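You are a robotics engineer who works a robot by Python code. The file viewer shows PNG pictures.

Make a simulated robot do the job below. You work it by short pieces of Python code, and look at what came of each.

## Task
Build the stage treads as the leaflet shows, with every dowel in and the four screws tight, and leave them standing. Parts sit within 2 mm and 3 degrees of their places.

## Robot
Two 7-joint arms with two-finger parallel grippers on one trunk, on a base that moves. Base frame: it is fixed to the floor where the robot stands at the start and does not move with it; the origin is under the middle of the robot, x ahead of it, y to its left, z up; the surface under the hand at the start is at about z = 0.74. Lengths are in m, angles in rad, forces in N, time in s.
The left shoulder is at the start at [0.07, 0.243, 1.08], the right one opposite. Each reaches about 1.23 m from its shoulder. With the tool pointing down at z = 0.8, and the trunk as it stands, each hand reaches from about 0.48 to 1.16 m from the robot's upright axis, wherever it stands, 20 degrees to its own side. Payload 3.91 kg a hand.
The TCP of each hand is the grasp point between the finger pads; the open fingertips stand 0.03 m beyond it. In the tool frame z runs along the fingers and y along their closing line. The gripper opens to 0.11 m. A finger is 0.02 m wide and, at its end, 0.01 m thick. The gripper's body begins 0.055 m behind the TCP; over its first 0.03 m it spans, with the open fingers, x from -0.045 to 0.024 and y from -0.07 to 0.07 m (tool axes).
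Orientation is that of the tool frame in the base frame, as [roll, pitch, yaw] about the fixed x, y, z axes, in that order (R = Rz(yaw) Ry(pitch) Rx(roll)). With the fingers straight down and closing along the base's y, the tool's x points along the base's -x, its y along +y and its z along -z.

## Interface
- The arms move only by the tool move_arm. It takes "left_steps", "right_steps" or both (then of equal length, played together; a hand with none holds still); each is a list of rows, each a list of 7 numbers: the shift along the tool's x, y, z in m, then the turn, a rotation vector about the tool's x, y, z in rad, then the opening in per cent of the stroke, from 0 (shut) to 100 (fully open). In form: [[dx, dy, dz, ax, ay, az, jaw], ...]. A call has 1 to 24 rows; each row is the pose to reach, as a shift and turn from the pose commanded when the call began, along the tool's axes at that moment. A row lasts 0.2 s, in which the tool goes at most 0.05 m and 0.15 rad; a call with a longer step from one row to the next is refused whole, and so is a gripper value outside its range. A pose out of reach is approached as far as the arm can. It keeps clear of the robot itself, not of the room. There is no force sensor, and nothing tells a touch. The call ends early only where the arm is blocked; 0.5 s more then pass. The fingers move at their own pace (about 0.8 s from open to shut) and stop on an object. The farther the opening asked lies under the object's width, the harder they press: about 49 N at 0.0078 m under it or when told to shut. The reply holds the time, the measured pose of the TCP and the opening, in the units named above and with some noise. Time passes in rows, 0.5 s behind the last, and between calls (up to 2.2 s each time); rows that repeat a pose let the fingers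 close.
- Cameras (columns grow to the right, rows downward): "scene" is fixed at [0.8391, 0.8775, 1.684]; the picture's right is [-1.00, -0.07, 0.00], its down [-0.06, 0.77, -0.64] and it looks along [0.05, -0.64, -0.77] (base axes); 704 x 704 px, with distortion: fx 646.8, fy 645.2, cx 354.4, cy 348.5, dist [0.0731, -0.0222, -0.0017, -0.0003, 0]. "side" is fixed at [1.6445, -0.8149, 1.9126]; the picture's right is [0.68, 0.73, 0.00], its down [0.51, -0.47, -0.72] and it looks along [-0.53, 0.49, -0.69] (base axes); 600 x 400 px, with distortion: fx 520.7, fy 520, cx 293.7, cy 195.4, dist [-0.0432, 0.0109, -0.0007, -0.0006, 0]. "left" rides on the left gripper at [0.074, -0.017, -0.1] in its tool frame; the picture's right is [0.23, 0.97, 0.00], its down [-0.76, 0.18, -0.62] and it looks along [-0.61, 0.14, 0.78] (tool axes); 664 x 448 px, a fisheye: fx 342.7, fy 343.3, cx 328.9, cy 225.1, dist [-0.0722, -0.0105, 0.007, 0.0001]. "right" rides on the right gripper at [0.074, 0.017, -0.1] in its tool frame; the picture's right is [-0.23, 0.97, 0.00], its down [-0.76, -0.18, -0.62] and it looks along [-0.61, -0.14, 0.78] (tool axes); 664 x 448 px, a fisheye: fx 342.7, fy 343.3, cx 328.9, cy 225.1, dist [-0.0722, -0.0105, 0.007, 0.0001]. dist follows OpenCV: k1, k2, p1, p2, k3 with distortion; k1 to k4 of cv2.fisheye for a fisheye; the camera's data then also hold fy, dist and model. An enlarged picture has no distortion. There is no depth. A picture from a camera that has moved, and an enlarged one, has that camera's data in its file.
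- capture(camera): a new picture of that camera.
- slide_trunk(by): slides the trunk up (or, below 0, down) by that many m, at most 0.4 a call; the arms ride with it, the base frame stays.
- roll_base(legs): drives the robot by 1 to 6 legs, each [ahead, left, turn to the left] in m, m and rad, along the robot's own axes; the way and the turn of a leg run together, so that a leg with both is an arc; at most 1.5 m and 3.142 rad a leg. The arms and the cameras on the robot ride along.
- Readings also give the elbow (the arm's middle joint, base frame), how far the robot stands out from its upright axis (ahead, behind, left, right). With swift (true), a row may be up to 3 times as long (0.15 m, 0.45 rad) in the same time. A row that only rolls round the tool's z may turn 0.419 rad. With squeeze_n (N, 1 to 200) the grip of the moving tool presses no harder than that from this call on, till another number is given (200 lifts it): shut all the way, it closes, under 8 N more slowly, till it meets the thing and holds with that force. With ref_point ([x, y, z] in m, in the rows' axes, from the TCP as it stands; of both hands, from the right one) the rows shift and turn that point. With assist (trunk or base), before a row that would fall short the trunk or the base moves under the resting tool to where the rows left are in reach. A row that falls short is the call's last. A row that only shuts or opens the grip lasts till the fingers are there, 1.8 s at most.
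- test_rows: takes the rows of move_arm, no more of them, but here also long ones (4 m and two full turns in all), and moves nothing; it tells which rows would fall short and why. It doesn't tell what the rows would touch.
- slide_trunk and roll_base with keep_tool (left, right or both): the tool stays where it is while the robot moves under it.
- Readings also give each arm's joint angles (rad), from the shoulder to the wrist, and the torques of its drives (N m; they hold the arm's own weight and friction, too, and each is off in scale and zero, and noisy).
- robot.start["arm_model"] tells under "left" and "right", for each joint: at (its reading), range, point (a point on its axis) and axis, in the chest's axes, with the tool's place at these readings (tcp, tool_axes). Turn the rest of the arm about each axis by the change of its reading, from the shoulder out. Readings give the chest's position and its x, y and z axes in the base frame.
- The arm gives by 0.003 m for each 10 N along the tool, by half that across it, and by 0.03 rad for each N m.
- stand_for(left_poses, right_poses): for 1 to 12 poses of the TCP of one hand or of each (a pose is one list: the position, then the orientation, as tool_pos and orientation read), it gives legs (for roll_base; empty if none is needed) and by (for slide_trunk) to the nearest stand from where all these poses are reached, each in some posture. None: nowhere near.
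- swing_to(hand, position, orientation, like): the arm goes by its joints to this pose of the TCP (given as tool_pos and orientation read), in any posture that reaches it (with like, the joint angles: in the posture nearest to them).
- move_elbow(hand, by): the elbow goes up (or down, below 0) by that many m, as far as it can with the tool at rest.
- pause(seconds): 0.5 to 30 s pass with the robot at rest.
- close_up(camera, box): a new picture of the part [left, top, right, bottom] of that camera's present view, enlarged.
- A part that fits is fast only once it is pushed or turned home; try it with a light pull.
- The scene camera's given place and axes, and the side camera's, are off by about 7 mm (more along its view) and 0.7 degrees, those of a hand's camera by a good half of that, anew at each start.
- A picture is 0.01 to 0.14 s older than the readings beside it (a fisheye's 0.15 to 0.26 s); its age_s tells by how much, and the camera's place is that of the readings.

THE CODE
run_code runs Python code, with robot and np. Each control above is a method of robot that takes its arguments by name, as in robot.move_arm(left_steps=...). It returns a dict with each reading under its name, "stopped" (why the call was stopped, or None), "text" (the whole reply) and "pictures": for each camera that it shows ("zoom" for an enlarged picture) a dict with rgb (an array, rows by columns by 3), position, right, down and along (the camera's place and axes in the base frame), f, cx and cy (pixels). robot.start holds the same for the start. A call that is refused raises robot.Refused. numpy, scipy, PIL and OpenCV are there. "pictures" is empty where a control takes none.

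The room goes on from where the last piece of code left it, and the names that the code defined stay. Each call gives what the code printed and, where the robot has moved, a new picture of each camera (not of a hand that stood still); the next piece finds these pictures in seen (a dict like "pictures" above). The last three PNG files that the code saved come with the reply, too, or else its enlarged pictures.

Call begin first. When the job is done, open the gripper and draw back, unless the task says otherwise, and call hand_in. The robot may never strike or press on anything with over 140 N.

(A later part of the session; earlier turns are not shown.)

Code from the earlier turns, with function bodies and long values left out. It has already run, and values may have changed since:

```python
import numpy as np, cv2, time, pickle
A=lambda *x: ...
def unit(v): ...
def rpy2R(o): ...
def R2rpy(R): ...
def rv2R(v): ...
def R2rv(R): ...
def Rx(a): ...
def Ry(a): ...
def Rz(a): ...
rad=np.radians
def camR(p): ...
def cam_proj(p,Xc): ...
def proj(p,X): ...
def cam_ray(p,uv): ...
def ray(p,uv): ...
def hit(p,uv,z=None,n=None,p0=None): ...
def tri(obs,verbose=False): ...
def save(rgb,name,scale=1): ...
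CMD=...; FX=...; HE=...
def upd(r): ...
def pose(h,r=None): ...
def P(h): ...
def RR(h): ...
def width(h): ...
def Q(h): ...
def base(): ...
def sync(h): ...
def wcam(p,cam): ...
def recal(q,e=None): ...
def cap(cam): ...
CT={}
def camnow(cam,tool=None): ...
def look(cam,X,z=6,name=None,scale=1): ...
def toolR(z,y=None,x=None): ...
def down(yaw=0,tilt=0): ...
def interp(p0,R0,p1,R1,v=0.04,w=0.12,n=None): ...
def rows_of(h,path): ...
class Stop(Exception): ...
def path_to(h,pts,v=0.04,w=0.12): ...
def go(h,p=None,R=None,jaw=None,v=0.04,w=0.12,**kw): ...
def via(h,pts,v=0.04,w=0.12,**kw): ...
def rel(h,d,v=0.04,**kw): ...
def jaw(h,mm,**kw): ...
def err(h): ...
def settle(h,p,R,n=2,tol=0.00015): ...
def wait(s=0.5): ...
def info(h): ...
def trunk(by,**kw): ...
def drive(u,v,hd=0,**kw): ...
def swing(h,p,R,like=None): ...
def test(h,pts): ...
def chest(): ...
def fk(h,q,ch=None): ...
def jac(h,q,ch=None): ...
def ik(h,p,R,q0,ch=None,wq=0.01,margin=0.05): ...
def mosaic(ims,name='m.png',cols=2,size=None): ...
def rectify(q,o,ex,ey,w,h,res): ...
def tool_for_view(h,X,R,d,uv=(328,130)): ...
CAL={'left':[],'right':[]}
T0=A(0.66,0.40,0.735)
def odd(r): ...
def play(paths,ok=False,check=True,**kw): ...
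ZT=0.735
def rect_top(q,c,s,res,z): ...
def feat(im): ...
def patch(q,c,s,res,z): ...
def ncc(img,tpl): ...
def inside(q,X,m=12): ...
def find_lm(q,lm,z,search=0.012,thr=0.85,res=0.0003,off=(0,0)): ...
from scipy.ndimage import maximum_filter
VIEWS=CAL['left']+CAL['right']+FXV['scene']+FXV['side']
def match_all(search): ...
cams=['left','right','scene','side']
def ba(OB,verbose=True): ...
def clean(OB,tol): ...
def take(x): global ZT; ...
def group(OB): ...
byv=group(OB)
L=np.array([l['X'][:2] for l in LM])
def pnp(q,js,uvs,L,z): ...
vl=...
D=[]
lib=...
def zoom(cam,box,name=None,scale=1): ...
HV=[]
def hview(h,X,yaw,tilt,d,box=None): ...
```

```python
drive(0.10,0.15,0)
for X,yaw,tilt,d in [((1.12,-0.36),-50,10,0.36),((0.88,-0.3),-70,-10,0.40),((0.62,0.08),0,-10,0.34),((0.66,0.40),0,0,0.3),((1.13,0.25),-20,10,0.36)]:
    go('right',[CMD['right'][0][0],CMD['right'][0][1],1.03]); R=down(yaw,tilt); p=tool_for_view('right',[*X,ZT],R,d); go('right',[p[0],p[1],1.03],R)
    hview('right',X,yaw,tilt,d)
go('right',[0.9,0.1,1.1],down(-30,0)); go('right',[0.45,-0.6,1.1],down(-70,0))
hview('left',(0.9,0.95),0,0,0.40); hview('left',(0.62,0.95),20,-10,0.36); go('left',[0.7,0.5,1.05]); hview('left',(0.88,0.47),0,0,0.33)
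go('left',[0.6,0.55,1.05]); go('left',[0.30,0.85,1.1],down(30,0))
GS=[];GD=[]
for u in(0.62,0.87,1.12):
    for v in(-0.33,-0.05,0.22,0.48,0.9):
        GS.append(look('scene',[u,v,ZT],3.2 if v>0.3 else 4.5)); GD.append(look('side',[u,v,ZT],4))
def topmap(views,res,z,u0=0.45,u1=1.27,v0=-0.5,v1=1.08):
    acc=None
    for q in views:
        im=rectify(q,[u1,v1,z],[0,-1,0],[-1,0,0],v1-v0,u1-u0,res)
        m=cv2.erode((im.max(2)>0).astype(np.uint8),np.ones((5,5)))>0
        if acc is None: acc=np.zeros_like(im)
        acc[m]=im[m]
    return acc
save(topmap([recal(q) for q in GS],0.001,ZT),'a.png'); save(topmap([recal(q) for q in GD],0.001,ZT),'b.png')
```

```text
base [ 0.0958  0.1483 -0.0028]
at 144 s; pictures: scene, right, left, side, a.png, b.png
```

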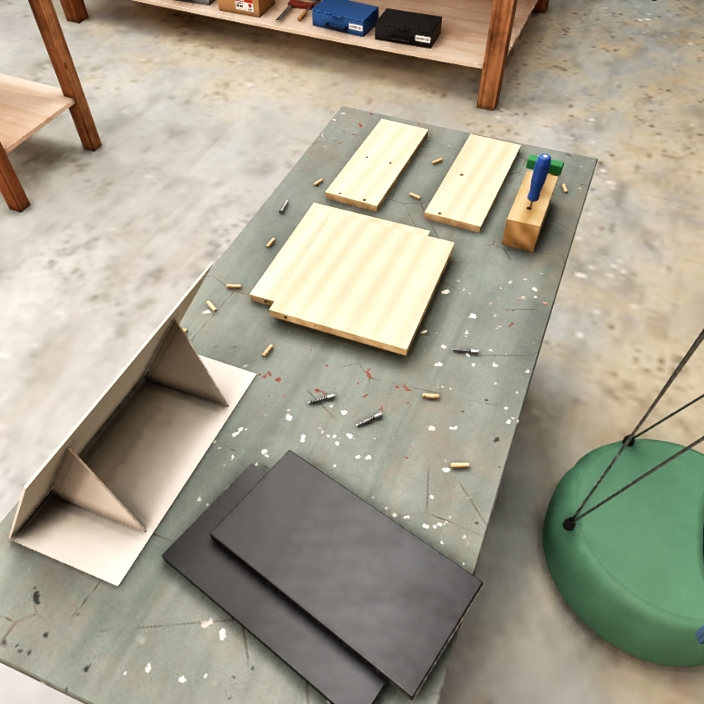

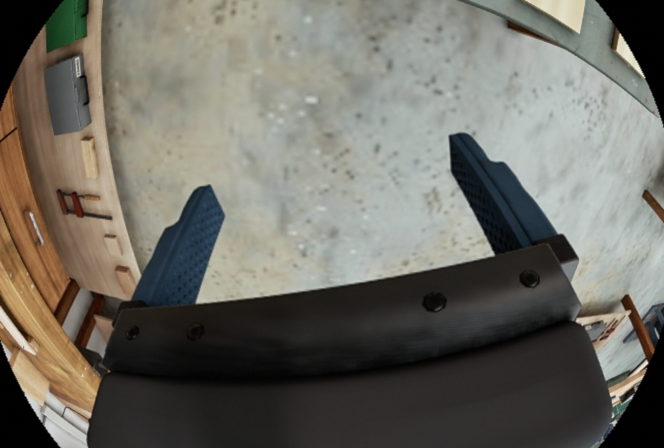

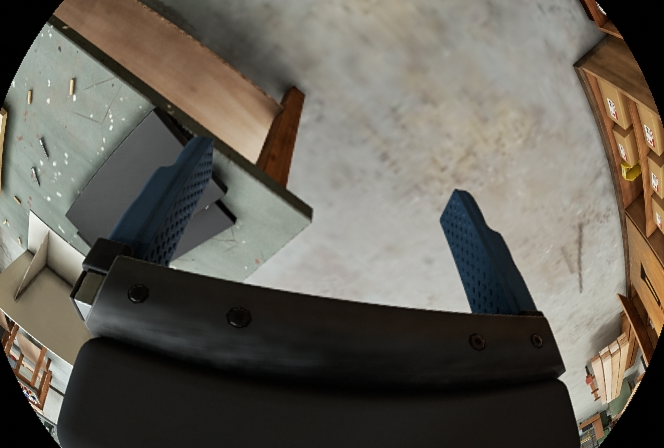

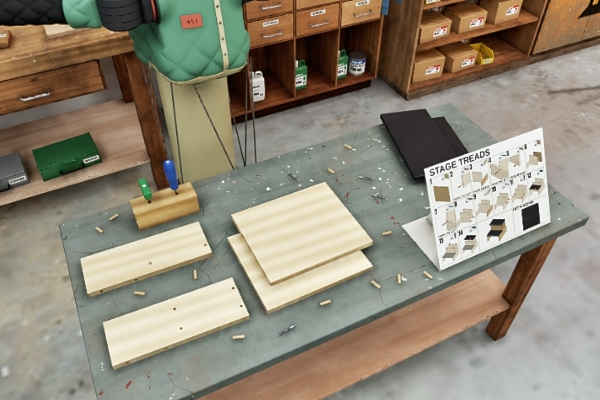

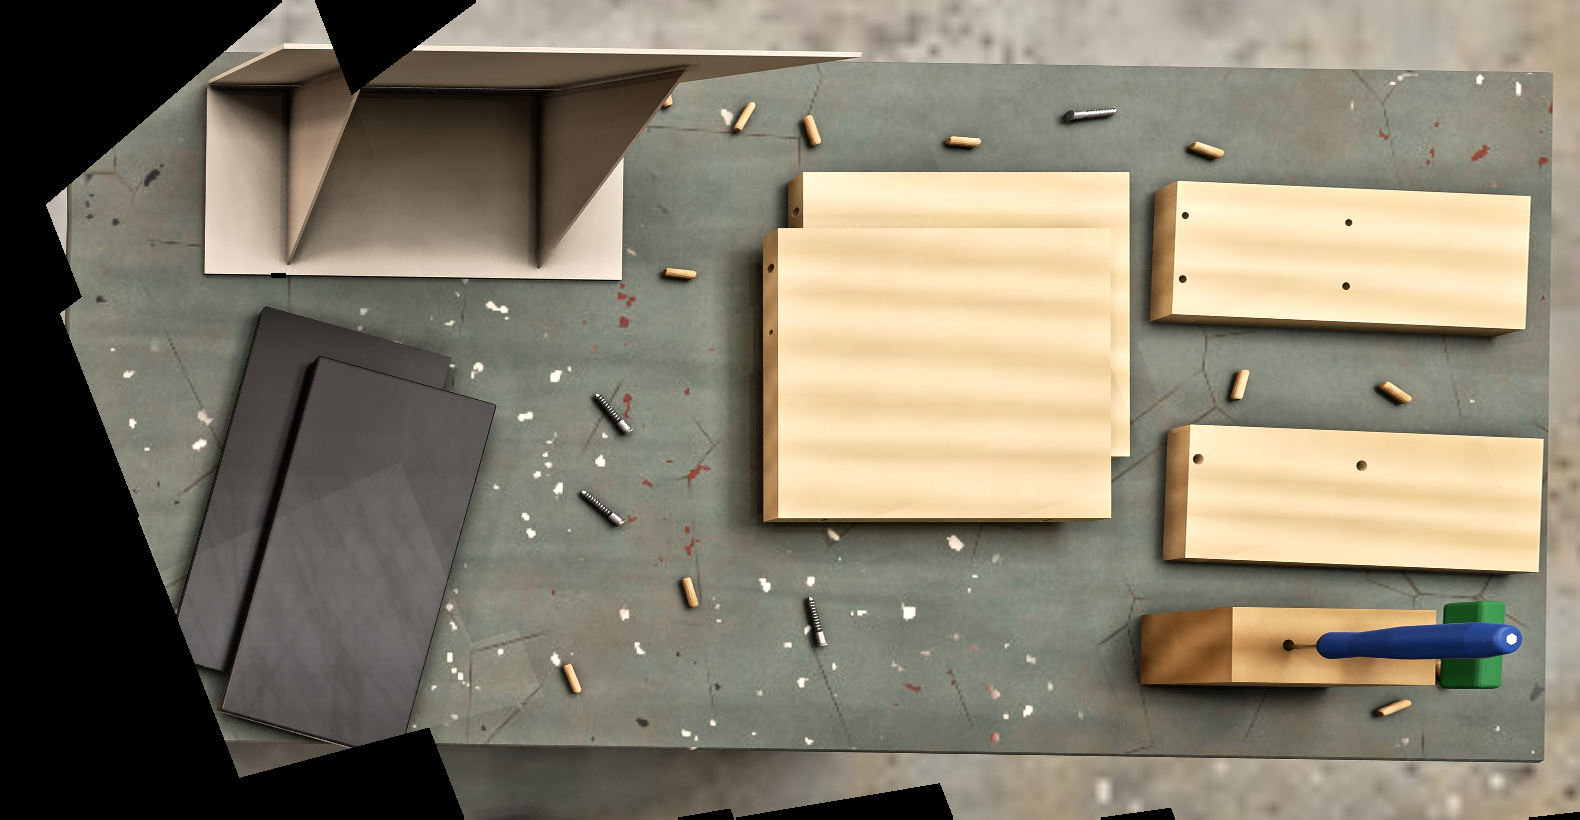

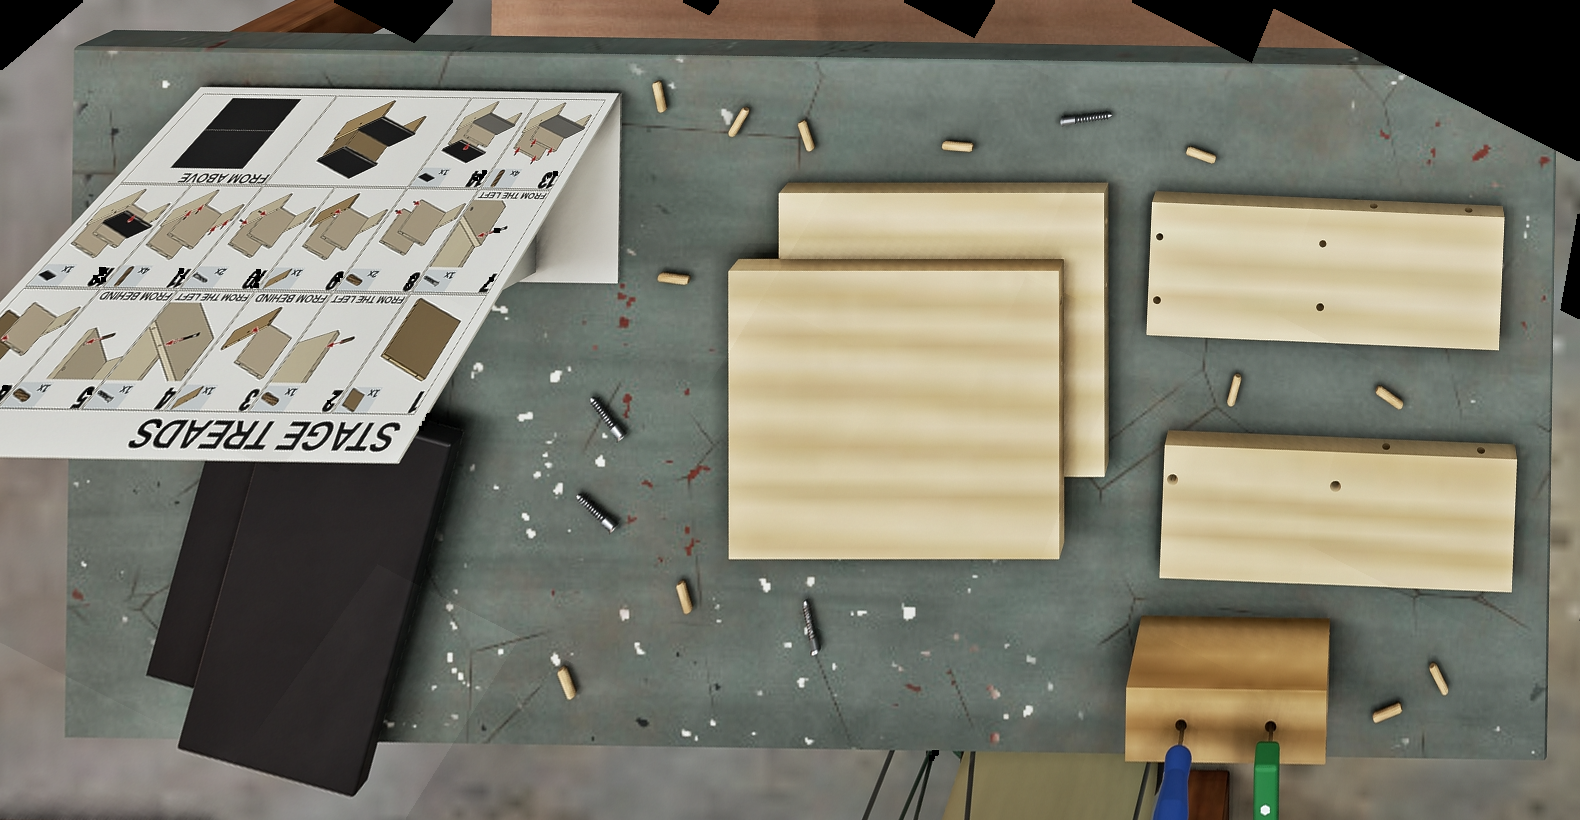

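```python
from scipy.sparse import lil_matrix
res=0.0003
MS=topmap([recal(q) for q in GS],res,ZT); MD=topmap([recal(q) for q in GD],res,ZT)
def badmask(big):
    hsv=cv2.cvtColor(big,cv2.COLOR_RGB2HSV)
    return ((hsv[...,1]>70)&(hsv[...,0]>9)&(hsv[...,0]<30))|(big.max(2)<35)
LM=[]
for M,other in((MS,MD),(MD,None)):
    F=feat(M); E=cv2.GaussianBlur(np.abs(F).sum(2),(0,0),4); pk=np.argwhere((E==maximum_filter(E,61))&(E>7)); bad=badmask(M)
    for y,x in pk:
        c=A(1.27-y*res,1.08-x*res,ZT)
        if not(0.535<c[0]<1.19 and -0.45<c[1]<0.99): continue
        if bad[y-55:y+55,x-55:x+55].sum()>20: continue
        sub=M[y-55:y+55,x-55:x+55].astype(float); md=np.median(sub.reshape(-1,3),0)
        if not(md[1]>=md[0]-3 and 70<md[1]<170): continue
        if any(np.linalg.norm(l['X']-c)<0.012 for l in LM): continue
        tp=F[y-30:y+31,x-30:x+31].copy()
        g=tp[...,0]+tp[...,1]; gx,gy=np.gradient(g); ev=np.linalg.eigvalsh([[(gx*gx).sum(),(gx*gy).sum()],[(gx*gy).sum(),(gy*gy).sum()]])
        if ev[0]<0.25*ev[1]: continue
        LM.append({'X':c,'tpl':tp})
print(len(LM))
VIEWS=CAL['left']+CAL['right']+HV+GS+GD
OB=clean(match_all(0.006),0.002); print(len(OB),np.bincount([o[0] for o in OB]))
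def ba2(OB):
    byv=group(OB); hv=[i for i in byv if VIEWS[i]['cam'] in HE]; n=len(LM)
    x0=np.r_[HE['left'],HE['right'],FX['scene'],FX['side'],ZT,np.zeros(6*len(hv)),np.array([l['X'][:2] for l in LM]).ravel()]; o=25+6*len(hv)
    def f(x,out=False):
        L=x[o:].reshape(-1,2); r=[]; per={}
        for i,(js,uvs) in byv.items():
            k=cams.index(VIEWS[i]['cam']); e=x[6*k:6*k+6].copy()
            if i in hv: m=hv.index(i); e=e+x[25+6*m:31+6*m]
            e=(hit(recal(VIEWS[i],e),uvs,x[24])[:,:2]-L[js])/0.00006; r.append(e.ravel()); per[i]=e*0.06
        if out: return per
        return np.r_[np.concatenate(r),x[:24]/np.tile([.01]*3+[.015]*3,4),x[25:o]/np.tile([.0007]*3+[.0012]*3,len(hv)),(x[o:]-x0[o:])/0.01]
    nr=len(f(x0)); S=lil_matrix((nr,len(x0))); r=0
    for i,(js,uvs) in byv.items():
        k=cams.index(VIEWS[i]['cam']); m2=2*len(js); S[r:r+m2,6*k:6*k+6]=1; S[r:r+m2,24]=1
        if i in hv: m=hv.index(i); S[r:r+m2,25+6*m:31+6*m]=1
        for a,j in enumerate(js): S[r+2*a:r+2*a+2,o+2*j:o+2*j+2]=1
        r+=m2
    for c in list(range(24))+list(range(25,len(x0))): S[r,c]=1; r+=1
    from scipy.optimize._numdiff import approx_derivative,group_columns
    G=group_columns(S); x=x0.copy(); nobs=2*len(OB)
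    for it in range(8):
        rr=f(x); J=approx_derivative(f,x,method='2-point',abs_step=1e-7,sparsity=(S,G)).toarray()
        w=np.ones(nr); w[:nobs]=1/np.sqrt(1+(rr[:nobs]/(6 if it<3 else 2))**2) if it else 1
        Jw=J*w[:,None]; H=Jw.T@Jw; x=x-np.linalg.solve(H,Jw.T@(rr*w))
    sd=np.sqrt(np.diag(np.linalg.inv(H)))
    return x,sd,hv,o,f(x,True)
x,sd,hv,o,per=ba2(OB)
print(x[:24].reshape(4,6)*1000,x[24]); print(sd[:24].reshape(4,6)*1000,sd[24])
print({i:round(float(np.median(np.abs(e))),3) for i,e in per.items()})
for m,i in enumerate(hv):
    if i>=23: print(i,(x[25+6*m:31+6*m]*1000).round(1),len(per[i]))
```

```text
136
777 [15  9 13 10 10 13 18 10 16  7 12  9 16  9 11 11 23 17 16 12 10 13 10  0  0 19 13  1  9  0 20  6 17 36 44  7  6  7  4 35 12  7  4  2 17  8  2 20 40 51 13  3  8
 13 36  6  7  0  4  8  2]
[[-3.2877 -3.3115 -0.0684 -1.458   0.5101 -0.8708]
 [-0.6564 -0.3035 -1.6829  0.8147  0.8975  2.511 ]
 [-1.5351  3.2922  1.3928 14.783  -7.2794 -6.7616]
 [-3.3147 -1.6779  9.8932 -4.3782  0.2603  4.8195]] 0.7394313084668497
[[0.26   0.3804 0.5151 0.4706 0.5904 0.6409]
 [0.2192 0.3692 0.5011 0.3921 0.5571 0.5894]
 [0.4924 0.347  1.0784 0.0418 0.4253 0.4976]
 [0.896  0.4548 1.5602 0.0745 0.4706 0.4518]] 0.0005364472513396351
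{0: 0.006, 1: 0.019, 2: 0.009, 3: 0.025, 4: 0.012, 5: 0.011, 6: 0.012, 7: 0.013, 8: 0.013, 9: 0.014, 10: 0.008, 11: 0.012, 12: 0.008, 13: 0.02, 14: 0.008, 15: 0.007, 16: 0.009, 17: 0.01, 18: 0.018, 19: 0.011, 20: 0.013, 21: 0.012, 22: 0.012, 25: 0.013, 26: 0.008, 27: 0.004, 28: 0.012, 30: 0.015, 31: 0.0, 32: 0.017, 33: 0.021, 34: 0.02, 35: 0.016, 36: 0.029, 37: 0.03, 38: 0.074, 39: 0.012, 40: 0.016, 41: 0.024, 42: 0.013, 43: 0.041, 44: 0.023, 45: 0.013, 46: 0.057, 47: 0.031, 48: 0.048, 49: 0.028, 50: 0.046, 51: 0.037, 52: 0.032, 53: 0.053, 54: 0.039, 55: 0.035, 56: 0.002, 58: 0.034, 59: 0.051, 60: 0.0}
25 [ 0.8  0.  -0.1  0.2  0.5 -0.6] 19
26 [ 0.1  0.2  0.1  0.3 -1.  -0.9] 13
27 [-0.2 -1.  -0.2  1.1 -0.2 -0.2] 1
28 [-0.4 -0.2  0.6 -0.4 -0.5  0.1] 9
30 [-1.6 -0.5  0.3  0.5  0.   0.7] 20
at 144 s; pictures: none, as the robot has not moved
```

```python
HE['left'],HE['right'],FX['scene'],FX['side']=x[:24].reshape(4,6).copy(); ZT=float(x[24])
cnt=np.bincount([ob[1] for ob in OB],minlength=len(LM))
for l,c,n in zip(LM,x[o:].reshape(-1,2),cnt): l['X']=A(*c,ZT); l['n']=n
fixcnt={}
for ob in OB: fixcnt.setdefault(ob[1],set()).add(VIEWS[ob[0]]['cam'])
LM=[l for j,l in enumerate(LM) if len(fixcnt.get(j,()))>=2]; print(len(LM))
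GS=[recal(q) for q in GS]; GD=[recal(q) for q in GD]
pickle.dump((HE,FX,ZT,LM),open('cal.pkl','wb'))
lib=r'''
from scipy.ndimage import map_coordinates, gaussian_filter1d
# a model = list of curves; curve = dict(P (n,3), T (n,3), N list of face normals (visible if any faces the camera) or None, name)
def seg(a,b,N=None,step=0.006,name='e',trim=0.002,n=None):
    L=np.linalg.norm(b-a); n=n or 24; t=np.linspace(trim/L,1-trim/L,n)[:,None]
    return dict(P=a+(b-a)*t,T=np.tile((b-a)/L,(n,1)),N=N,name=name)
def perp(nv):
    nv=unit(nv); e=np.cross(nv,[0.31,0.53,0.79]); e=unit(e); return e,np.cross(nv,e)
def circ(c,nv,r,name='h',n=20,N='face'):
    e1,e2=perp(nv); a=np.linspace(0,2*np.pi,n,endpoint=False)[:,None]
    return dict(P=c+r*(np.cos(a)*e1+np.sin(a)*e2),T=-np.sin(a)*e1+np.cos(a)*e2,N=[unit(nv)] if isinstance(N,str) else N,name=name)
def boxm(c,R,dim,n=24,name='e'):
    out=[]; hd=A(dim)/2
    for k in range(3):
        i,j=(k+1)%3,(k+2)%3
        for si in(-1,1):
            for sj in(-1,1):
                m=c+R[:,i]*si*hd[i]+R[:,j]*sj*hd[j]
                out.append(seg(m-R[:,k]*hd[k],m+R[:,k]*hd[k],[R[:,i]*si,R[:,j]*sj],name=name,n=n if dim[k]>0.03 else 5))
    return out
def cylm(a,b,r,cam,name='c',n=14,trim=0.0005):
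    ax=unit(b-a); d=cam-a; d=d-ax*(d@ax); D=np.linalg.norm(d); d/=D; s=np.cross(ax,d); out=[]
    for sg in(-1,1):
        o=r*(d*r/D+sg*s*np.sqrt(1-(r/D)**2)); out.append(seg(a+o,b+o,None,name=name,n=n,trim=trim))
    return out
def flat(curves,q,th=0.08):
    P=np.vstack([c['P'] for c in curves]); T=np.vstack([c['T'] for c in curves]); vis=[]; nm=[]
    for c in curves:
        d=q['position']-c['P']; d/=np.linalg.norm(d,axis=1)[:,None]
        v=np.ones(len(d),bool) if c['N'] is None else np.max([d@n for n in c['N']],0)>th
        if 'mask' in c: v=v&c['mask']
        vis.append(v); nm+=[c['name']]*len(d)
    return P,T,np.concatenate(vis),np.array(nm)
def limg(q):
    if '_l' not in q: q['_l']=cv2.GaussianBlur(np.sqrt(q['rgb'].astype(np.float32)+10)*16,(0,0),0.7)
    return q['_l']
def edges(q,P,T,vis,srch,ming=2.5):
    uv=proj(q,P); t=proj(q,P+T*1e-4)-uv; t/=np.linalg.norm(t,axis=1)[:,None]+1e-12; nr=np.stack([-t[:,1],t[:,0]],1)
    H,W=q['rgb'].shape[:2]; m=3
    ok=vis&(uv[:,0]>m)&(uv[:,0]<W-m)&(uv[:,1]>m)&(uv[:,1]<H-m)&(((P-q['position'])@q['along'])>0.01)
    s=np.arange(-srch-1,srch+1.01,0.5); I=limg(q); prof=0
    for dt in(-1.5,0,1.5):
        g=(uv[:,None,:]+nr[:,None,:]*s[None,:,None]+t[:,None,:]*dt).astype(np.float32); g=np.nan_to_num(np.clip(g,-1e4,1e4))
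        prof=prof+cv2.remap(I,g[...,0],g[...,1],cv2.INTER_LINEAR,borderMode=cv2.BORDER_REPLICATE)/3
    G=np.linalg.norm(prof[:,2:]-prof[:,:-2],axis=2)/np.sqrt(3); s2=s[1:-1]
    Gw=G*np.exp(-0.5*(s2/(0.8*srch))**2); pk=np.zeros_like(G,bool); pk[:,1:-1]=(G[:,1:-1]>=G[:,2:])&(G[:,1:-1]>=G[:,:-2])
    k=np.clip(np.argmax(Gw*pk,1),1,len(s2)-2); i=np.arange(len(k)); a,b,c=G[i,k-1],G[i,k],G[i,k+1]
    off=s2[k]+0.5*np.clip((a-c)/(2*(a-2*b+c)-1e-9),-1,1); ok&=(b>ming)&pk[i,k]
    return uv+nr*off[:,None],nr,ok,b
def fit(model,x0,views,sig=None,srch=(12,6,3,2),show=None,verbose=True,ming=2.5,mask=None):
    """model(x,q)->curves; sig prior sigma per parameter"""
    x=A(x0).copy(); x0=x.copy(); sig=np.full(len(x),0.02) if sig is None else A(sig)
    for sr in srch:
        data=[]
        for q in views:
            P,T,vis,nm=flat(model(x,q),q)
            if mask: vis=vis&mask(P,q)
            pt,nr,ok,g=edges(q,P,T,vis,sr,ming); data.append((pt,nr,ok,vis))
        def f(y):
            xx=x0+y*sig; r=[]
            for q,(pt,nr,ok,vis) in zip(views,data):
                if ok.any():
                    P=np.vstack([c['P'] for c in model(xx,q)])[ok]; r.append(((proj(q,P)-pt[ok])*nr[ok]).sum(1))
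            return np.concatenate(r) if r else np.zeros(0)
        y=(x-x0)/sig; r=f(y); J=np.stack([(f(y+np.eye(len(y))[k]*1e-3)-r)/1e-3 for k in range(len(y))],1); y1=y.copy()
        for it in range(25):
            rr=r+J@(y1-y); sc=max(0.5,sr*0.6**it); w=1/(1+(rr/sc)**2)**(1 if it<8 else 2)
            H=J.T@(J*w[:,None])+np.eye(len(y)); y1=y1-np.linalg.solve(H,J.T@(w*rr)+y1)
        x=x0+y1*sig
    rr=r+J@(y1-y); sd=np.sqrt(np.diag(np.linalg.inv(H)))*sig; k=0; inl=[]; ims=[]
    for q,(pt,nr,ok,vis) in zip(views,data):
        n=ok.sum(); good=np.abs(rr[k:k+n])<1.0; k+=n; inl.append((int(good.sum()),int(n)))
        if show:
            im=q['rgb'].copy(); P,T,vis2,nm=flat(model(x,q),q); uv=proj(q,P); gd=np.zeros(len(P),bool); gd[np.where(ok)[0][good]]=True
            for a,v,g in zip(uv,vis,gd):
                if v and abs(a).max()<3000: cv2.circle(im,(int(round(a[0]*8)),int(round(a[1]*8))),10,(0,255,0) if g else (255,0,0),-1,cv2.LINE_AA,3)
            ims.append(im)
    if show: mosaic(ims,show,cols=min(len(ims),3 if len(ims)!=4 else 2),size=500 if len(ims)>2 else None)
    if verbose: print('fit inliers',inl,'sd',(sd*1000).round(2))
    fit.sd=sd; fit.inl=inl
    return x
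def maptri(a,b):
    S=camnow('scene'); D=camnow('side'); w=lambda p:A(1.27-p[1]/1000,1.08-p[0]/1000,ZT)
    return tri([(S,proj(S,w(a))),(D,proj(D,w(b)))])[0]
'''
open('lib2.py','w').write(lib); exec(lib)
for k,(a,b) in dict(top1=((778,228),(728,272)),top2=((1111,518),(1059,559)),low1=((803,172),(779,193)),low2=((1130,456),(1104,477)),
 A1=((1178,181),(1153,204)),A2=((1525,329),(1499,350)),Ah1=((1185,216),(1160,237)),Ah2=((1183,279),(1157,300)),Ah3=((1349,222),(1323,244)),Ah4=((1346,286),(1320,307)),
 B1=((1191,424),(1166,445)),B2=((1538,572),(1512,592)),Bh1=((1198,459),(1173,479)),Bh2=((1361,465),(1336,486)),tr1=((221,709),(179,748)),tr2=((496,404),(447,446)),
 blue=((1288,645),(1181,725)),blk=((1232,607),(1127,688))).items(): print(k,maptri(a,b))
```

```text
108
top1 [1.023  0.3318 0.7755]
top2 [0.7443 0.0111 0.775 ]
low1 [1.0878 0.292  0.7569]
low2 [ 0.8088 -0.0283  0.7576]
A1 [ 1.0782 -0.0761  0.7575]
A2 [ 0.9336 -0.4171  0.7569]
Ah1 [ 1.0446 -0.0832  0.7568]
Ah2 [ 0.9827 -0.0805  0.7573]
Ah3 [ 1.0383 -0.2437  0.7574]
Ah4 [ 0.9758 -0.2409  0.7571]
B1 [ 0.8402 -0.0891  0.7571]
B2 [ 0.6951 -0.4299  0.7568]
Bh1 [ 0.8061 -0.0961  0.7567]
Bh2 [ 0.8    -0.2564  0.7569]
tr1 [0.5599 0.8665 0.7733]
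tr2 [0.8541 0.6036 0.7758]
blue [ 0.6195 -0.113   0.8086]
blk [ 0.6545 -0.062   0.8084]
at 144 s; pictures: none, as the robot has not moved
```

```python
def views_for(X,zs=3.0,zd=3.0): return [look('scene',X,zs),look('side',X,zd)]
# part frames: X width, Y depth, Z up (assembly axes)
def panel_curves(c,R,W=0.320,H=0.279,hd=0.034,hs=0.096,ht=0.110,T=0.018,rd=0.004,rs=0.0025,holes=True):
    cv=boxm(c,R,(W,T,H))
    if holes:
        for s in(-1,1):
            cv+=[circ(c+R@A(s*W/2,0,hd-H/2),R[:,0]*s,rd),circ(c+R@A(s*W/2,0,hs-H/2),R[:,0]*s,rs),circ(c+R@A(s*ht,0,H/2),R[:,2],rd)]
    return cv
Rflat=np.stack([A(0,1,0),A(0,0,-1),A(-1,0,0)],1); print(np.linalg.det(Rflat))
VT=views_for([0.88,0.17,0.77],3,3)+[look('scene',[0.95,0.33,0.766],6),look('scene',[0.745,0.2,0.766],5)]
m=lambda x,q: panel_curves(A(x[0],x[1],x[2]),Rz(x[3])@Rflat,*x[4:12])
xt=fit(m,[0.8836,0.1714,0.7665,0,0.320,0.279,0.038,0.10,0.108,0.018,0.004,0.0025],VT,sig=[.01]*9+[.001]*3,srch=(14,8,4,2),show='a.png'); print(xt)
def rail_curves(c,R,side,L=0.3458,H=0.1304,y1=0.1639,y2=0.0036,hd=0.034,hs=0.096,t1=-0.139,t2=-0.046,T=0.018,rd=0.004,rs=0.0037,rc=0.0052):
    cv=boxm(c,R,(T,L,H)); s=-1 if side=='L' else 1
    for y in(y1,y2):
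        cv+=[circ(c+R@A(-s*T/2,y,hd-H/2),-s*R[:,0],rd),circ(c+R@A(-s*T/2,y,hs-H/2),-s*R[:,0],rs),circ(c+R@A(s*T/2,y,hs-H/2),s*R[:,0],rc)]
    for y in(t1,t2): cv.append(circ(c+R@A(0,y,H/2),R[:,2],rd))
    return cv
Rrail=np.stack([A(0,0,-1),A(0,1,0),A(1,0,0)],1); print(np.linalg.det(Rrail))
for side,c0,nm in(('R',[1.0059,-0.2466,0.7484],'b.png'),('L',[0.7677,-0.2595,0.7484],'c.png')):
    V=[look('scene',c0,5),look('side',c0,3.5),look('side',A(c0)+A(0.03,-0.08,0),6)]
    m=lambda x,q: rail_curves(A(x[:3]),Rz(x[3])@Rrail,side,*x[4:])
    xr=fit(m,[*c0,-0.04,0.3458,0.1304,0.1639,0.0036,0.034,0.096,-0.139,-0.046,0.018,0.004,0.0037,0.0052],V,sig=[.01]*12+[.001]*4,srch=(8,5,3,2),show=nm); print(xr)
    globals()['xr'+side]=xr
```

```text
1.0
fit inliers [(167, 194), (167, 191), (54, 56), (92, 98)] sd [0.06 0.08 0.11 0.36 0.15 0.12 0.74 0.8  0.88 0.12 0.66 0.73]
[0.8863 0.1704 0.7663 0.003  0.3228 0.2813 0.0428 0.1027 0.1031 0.0178 0.004  0.0023]
1.0
fit inliers [(149, 155), (134, 149), (58, 74)] sd [0.09 0.07 0.09 0.52 0.13 0.18 0.37 0.37 0.29 0.81 0.43 0.34 0.15 0.18 0.73 1.  ]
[ 1.0089 -0.2494  0.7485 -0.0404  0.3496  0.1283  0.168   0.0066  0.0285  0.0915 -0.1365 -0.0432  0.0178  0.0035  0.0036  0.0052]
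fit inliers [(191, 196), (207, 207), (132, 132)] sd [ 0.05  0.07  0.07  0.4   0.12  0.1   0.2   0.15 10.    0.13  0.16  0.17  0.12  0.08  1.    0.08]
[ 0.7703 -0.2626  0.7485 -0.0378  0.3494  0.1319  0.1656  0.004   0.034   0.0979 -0.1396 -0.0448  0.0179  0.0037  0.0037  0.0051]
at 144 s; pictures: a.png, b.png, c.png
```

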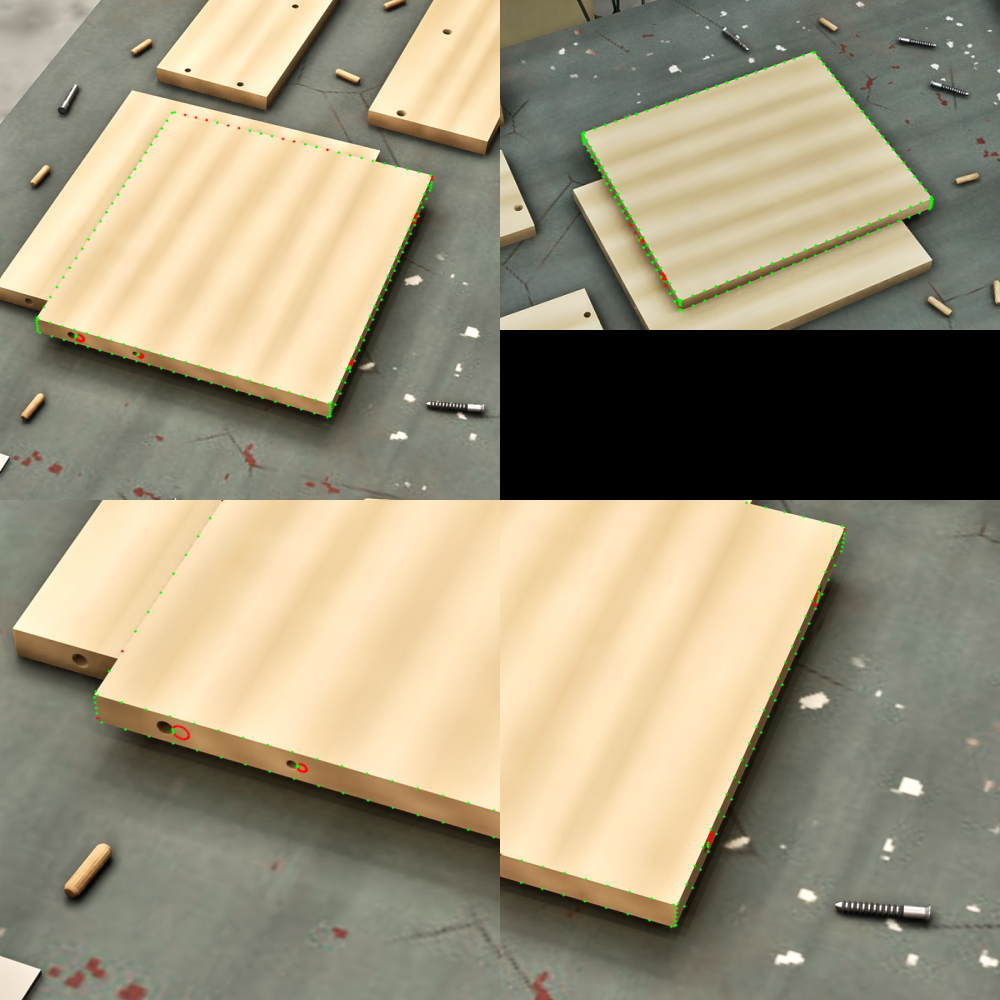

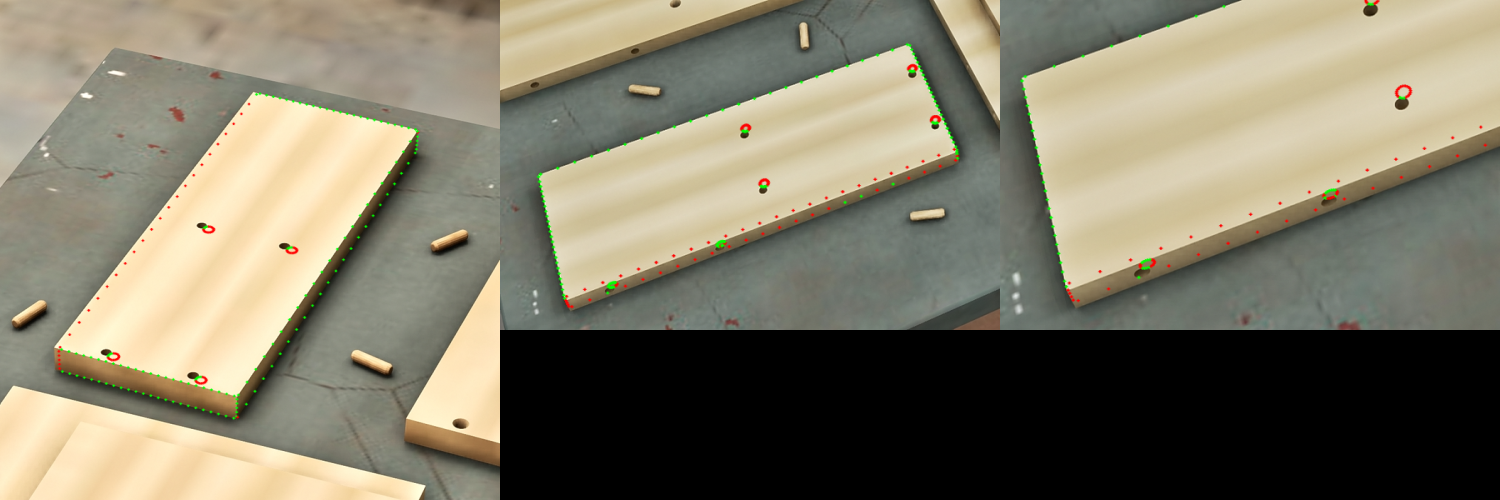

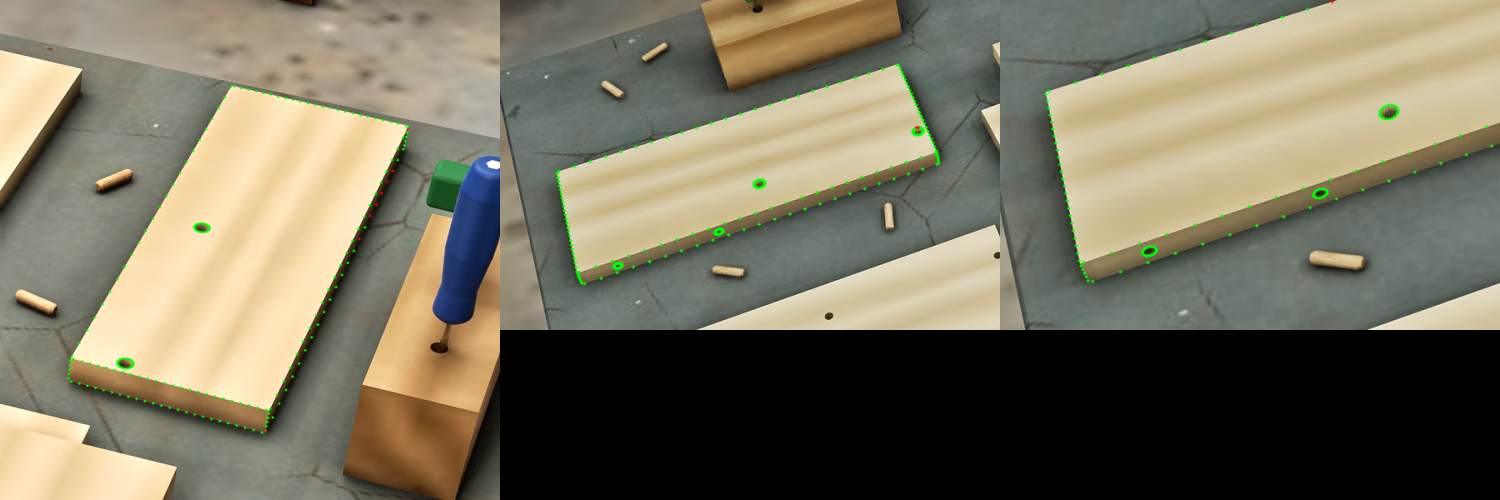

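```python
c0=[1.0108,-0.2494,0.7485]; V=[look('scene',c0,5),look('side',c0,3.5),look('side',A(c0)+A(0.0,0.08,0),6)]
m=lambda x,q: rail_curves(A(x[:3]),Rz(x[3])@Rrail,'R',*x[4:])
xrR=fit(m,[*c0,-0.0404,*xrL[4:]],V,sig=[.003]*12+[.001]*4,srch=(4,3,2),show='a.png'); print(xrR)
m=lambda x,q: panel_curves(A(x[0],x[1],x[2]),Rz(x[3])@Rflat,*x[4:12])
xt=fit(m,[*xt[:6],0.034,0.098,0.111,0.018,0.004,0.0025],VT,sig=[.003]*9+[.001]*3,srch=(4,3,2)); print(xt)
VL=views_for([0.95,0.13,0.75],3,3)+[VT[2]]
xl=fit(m,[0.9505,0.131,0.7484,0.003,*xt[4:]],VL,sig=[.003]*9+[.001]*3,srch=(6,4,3,2),show='b.png'); print(xl)
V=[look('scene',[0.70,0.74,0.77],1.9),look('side',[0.70,0.74,0.77],4.5)]
m=lambda x,q: boxm(A(x[:3]),Rz(x[3]),x[4:7])
xtr=fit(m,[0.707,0.735,0.7664,rad(-15.5),0.355,0.175,0.018],V,sig=[.01,.01,.001,.05,.01,.01,.001],srch=(10,6,3,2),ming=1.5); print(xtr)
xtr2=fit(m,[0.757,0.785,0.7484,rad(-15.5),0.355,0.175,0.018],V,sig=[.01,.01,.001,.05,.01,.01,.001],srch=(14,6,3,2),ming=1.5,show='c.png'); print(xtr2)
```

```text
fit inliers [(237, 239), (250, 250), (147, 147)] sd [0.05 0.06 0.06 0.36 0.13 0.1  0.11 0.11 0.12 0.12 0.28 0.28 0.12 0.06 0.06 1.  ]
[ 1.0107 -0.2496  0.7484 -0.0408  0.3495  0.1319  0.1657  0.004   0.035   0.0979 -0.1397 -0.045   0.0178  0.0037  0.0034  0.0051]
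fit inliers [(195, 224), (162, 186), (88, 89), (108, 116)] sd [0.06 0.08 0.11 0.33 0.15 0.12 0.19 0.18 0.36 0.13 0.1  0.11]
[0.8863 0.1704 0.7664 0.0028 0.3228 0.2813 0.035  0.0978 0.1099 0.0178 0.004  0.0025]
fit inliers [(87, 89), (128, 159), (40, 41)] sd [0.17 0.1  0.14 0.8  0.19 0.36 0.2  0.99 3.   0.26 0.11 0.62]
[0.9513 0.1307 0.7485 0.0037 0.3228 0.2812 0.035  0.0988 0.1099 0.0175 0.0042 0.0028]
fit inliers [(109, 122), (93, 129)] sd [0.1  0.11 0.19 0.8  0.22 0.22 0.38]
[ 0.7063  0.7374  0.7654 -0.2687  0.3586  0.1782  0.017 ]
fit inliers [(79, 81), (28, 34)] sd [0.19 0.36 0.39 0.97 0.36 0.79 0.75]
[ 0.761   0.7857  0.7482 -0.2682  0.3593  0.1791  0.0179]
at 144 s; pictures: a.png, b.png, c.png
```

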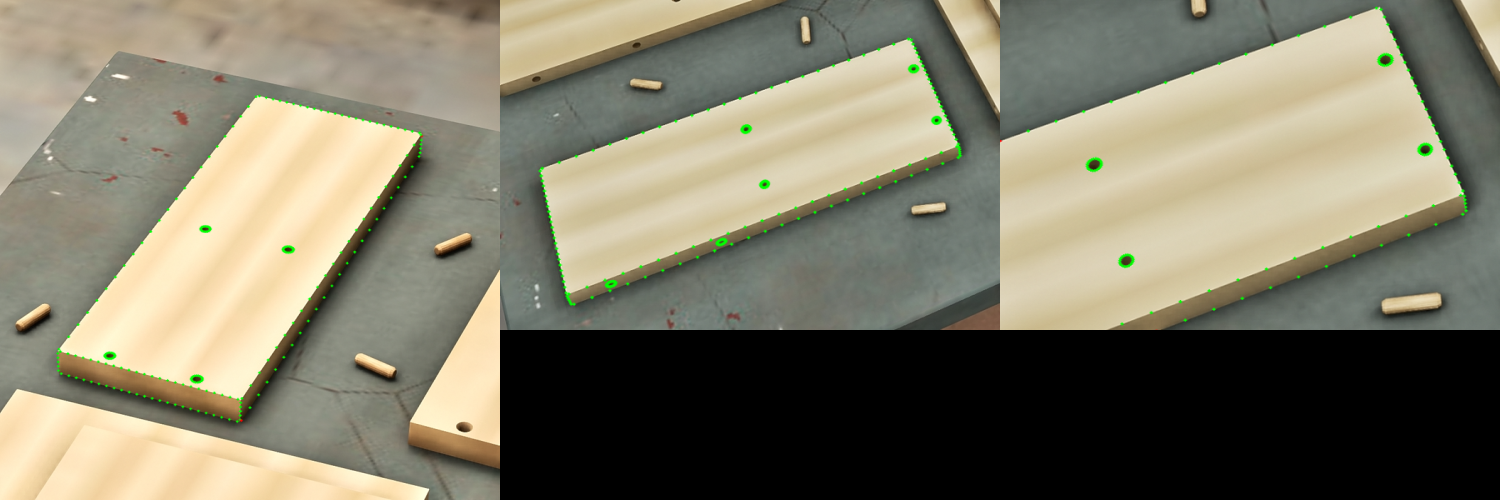

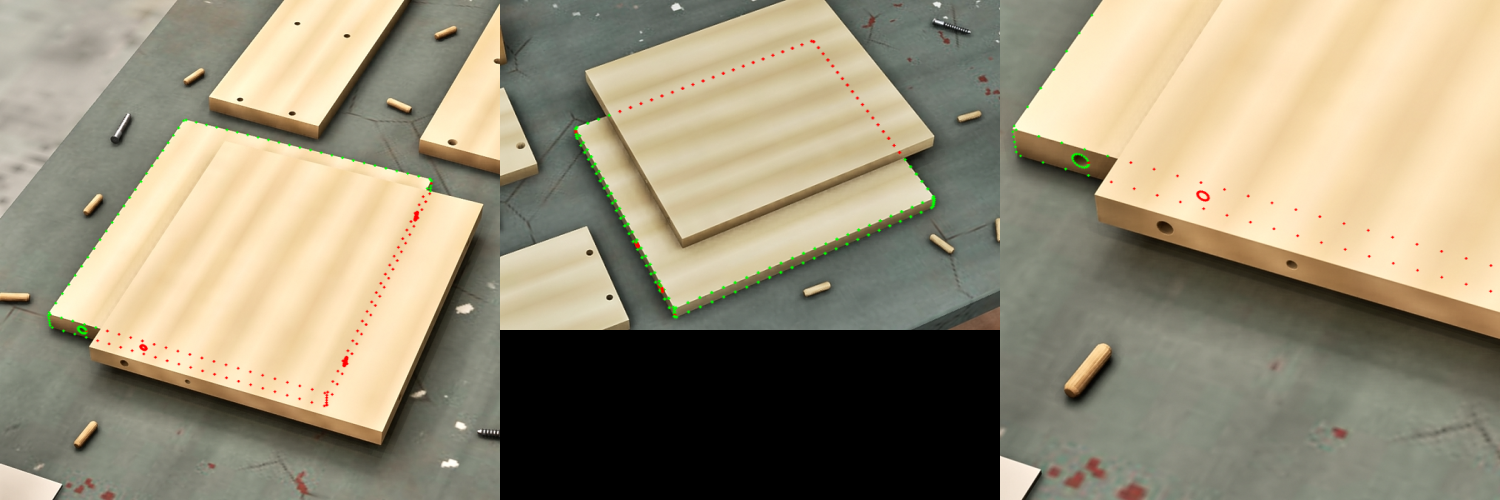

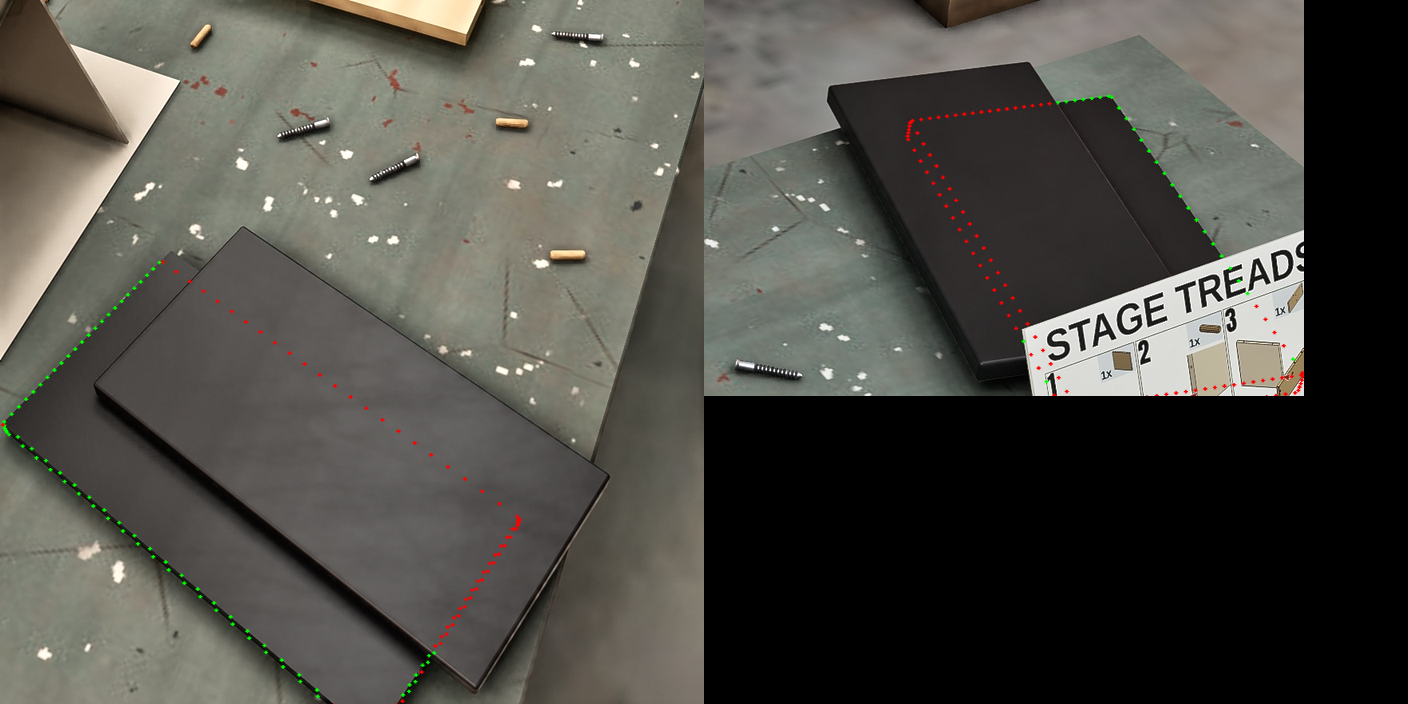

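```python
lib=r'''
PW,PH,TT=0.3228,0.2813,0.018; RL,RH=0.3495,0.132; HD,HS,HT=0.035,0.0979,0.110; RY1,RY2,RT1,RT2=0.1657,0.004,-0.1397,-0.045
def panel_curves(c,R,W=PW,H=PH,hd=HD,hs=HS,ht=HT,T=TT,rd=0.004,rs=0.0025,holes=True):
    cv=boxm(c,R,(W,T,H))
    if holes:
        for s in(-1,1):
            cv+=[circ(c+R@A(s*W/2,0,hd-H/2),R[:,0]*s,rd),circ(c+R@A(s*W/2,0,hs-H/2),R[:,0]*s,rs),circ(c+R@A(s*ht,0,H/2),R[:,2],rd)]
    return cv
def rail_curves(c,R,side,L=RL,H=RH,y1=RY1,y2=RY2,hd=HD,hs=HS,t1=RT1,t2=RT2,T=TT,rd=0.0038,rs=0.0035,rc=0.0051):
    cv=boxm(c,R,(T,L,H)); s=-1 if side=='L' else 1
    for y in(y1,y2):
        cv+=[circ(c+R@A(-s*T/2,y,hd-H/2),-s*R[:,0],rd),circ(c+R@A(-s*T/2,y,hs-H/2),-s*R[:,0],rs),circ(c+R@A(s*T/2,y,hs-H/2),s*R[:,0],rc)]
    for y in(t1,t2): cv.append(circ(c+R@A(0,y,H/2),R[:,2],rd))
    return cv
def grid(im,res,x0,y0,step=0.01,lab=2):
    im=im.copy(); H,W=im.shape[:2]; ov=im.copy()
    for k in range(int(np.ceil(x0/step)),int((x0+W*res)/step)+1):
        x=int(round((k*step-x0)/res)); cv2.line(ov,(x,0),(x,H),(255,255,0) if k else (255,0,0),1)
        if k%lab==0: cv2.putText(im,'%d'%round(k*step*1000),(x+2,12),0,0.4,(255,0,255),1); cv2.putText(ov,'%d'%round(k*step*1000),(x+2,12),0,0.4,(255,0,255),1)
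    for k in range(int(np.ceil(y0/step)),int((y0+H*res)/step)+1):
        y=int(round((k*step-y0)/res)); cv2.line(ov,(0,y),(W,y),(255,255,0) if k else (255,0,0),1)
        if k%lab==0: cv2.putText(im,'%d'%round(k*step*1000),(2,y-2),0,0.4,(255,0,255),1); cv2.putText(ov,'%d'%round(k*step*1000),(2,y-2),0,0.4,(255,0,255),1)
    return cv2.addWeighted(im,0.72,ov,0.28,0)
def planeview(q,o,ex,ey,xr,yr,res,step=0.01,lab=2):
    im=rectify(q,A(o)+A(ex)*xr[0]+A(ey)*yr[0],ex,ey,xr[1]-xr[0],yr[1]-yr[0],res)
    return grid(im,res,xr[0],yr[0],step,lab) if step else im
'''
open('lib2.py','a').write(lib); exec(lib)
S=camnow('scene'); pc=A(0.62,0.33,0.98); d=unit(S['position']-pc)
R=toolR(np.cross(d,[1,0,0])*np.sign(-np.cross(d,[1,0,0])[2]),y=d); print(R)
try: go('left',pc,R)
except Stop as e: print(e)
info('left'); p,R=pose('left')
q=look('scene',p-R[:,2]*0.09,2.6); im1=planeview(q,p,R[:,0],R[:,2],(-0.13,0.13),(-0.26,0.05),0.0004)
jaw('left',0); q=look('scene',p,6); im2=planeview(q,p+R[:,1]*0.005,R[:,0],R[:,2],(-0.04,0.04),(-0.07,0.04),0.00014,0.005); print(width('left'))
mosaic([im1,im2])
```

```text
[[-0.9977 -0.0673  0.    ]
 [-0.0493  0.7311  0.6805]
 [-0.0458  0.6789 -0.7328]]
precheck: left hand would fall short: row 3, 4, 5, 6, 7, 8, 9, 10, 11, 12, 13, 14, 15, 16 (row 3: joint 4 at its end (1 is at the shoulder); short by 0.005 m and 0.0 rad; another posture of the arm reaches the last pose; with assist the robot looks for a place from which the rows are in reach)
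left p [0.2984 0.8505 1.0997] z [ 0.002  0.003 -1.   ] x [-0.866 -0.5   -0.003] w 110.1 err [-1.6  0.5 -0.3] [ 3. -2.  0.] q [ 1.58  2.37 -1.41  2.33  1.68 -1.7   0.48] elb [-0.19  0.8   1.22]
0.0
at 146 s; pictures: scene, left, side, m.png
```

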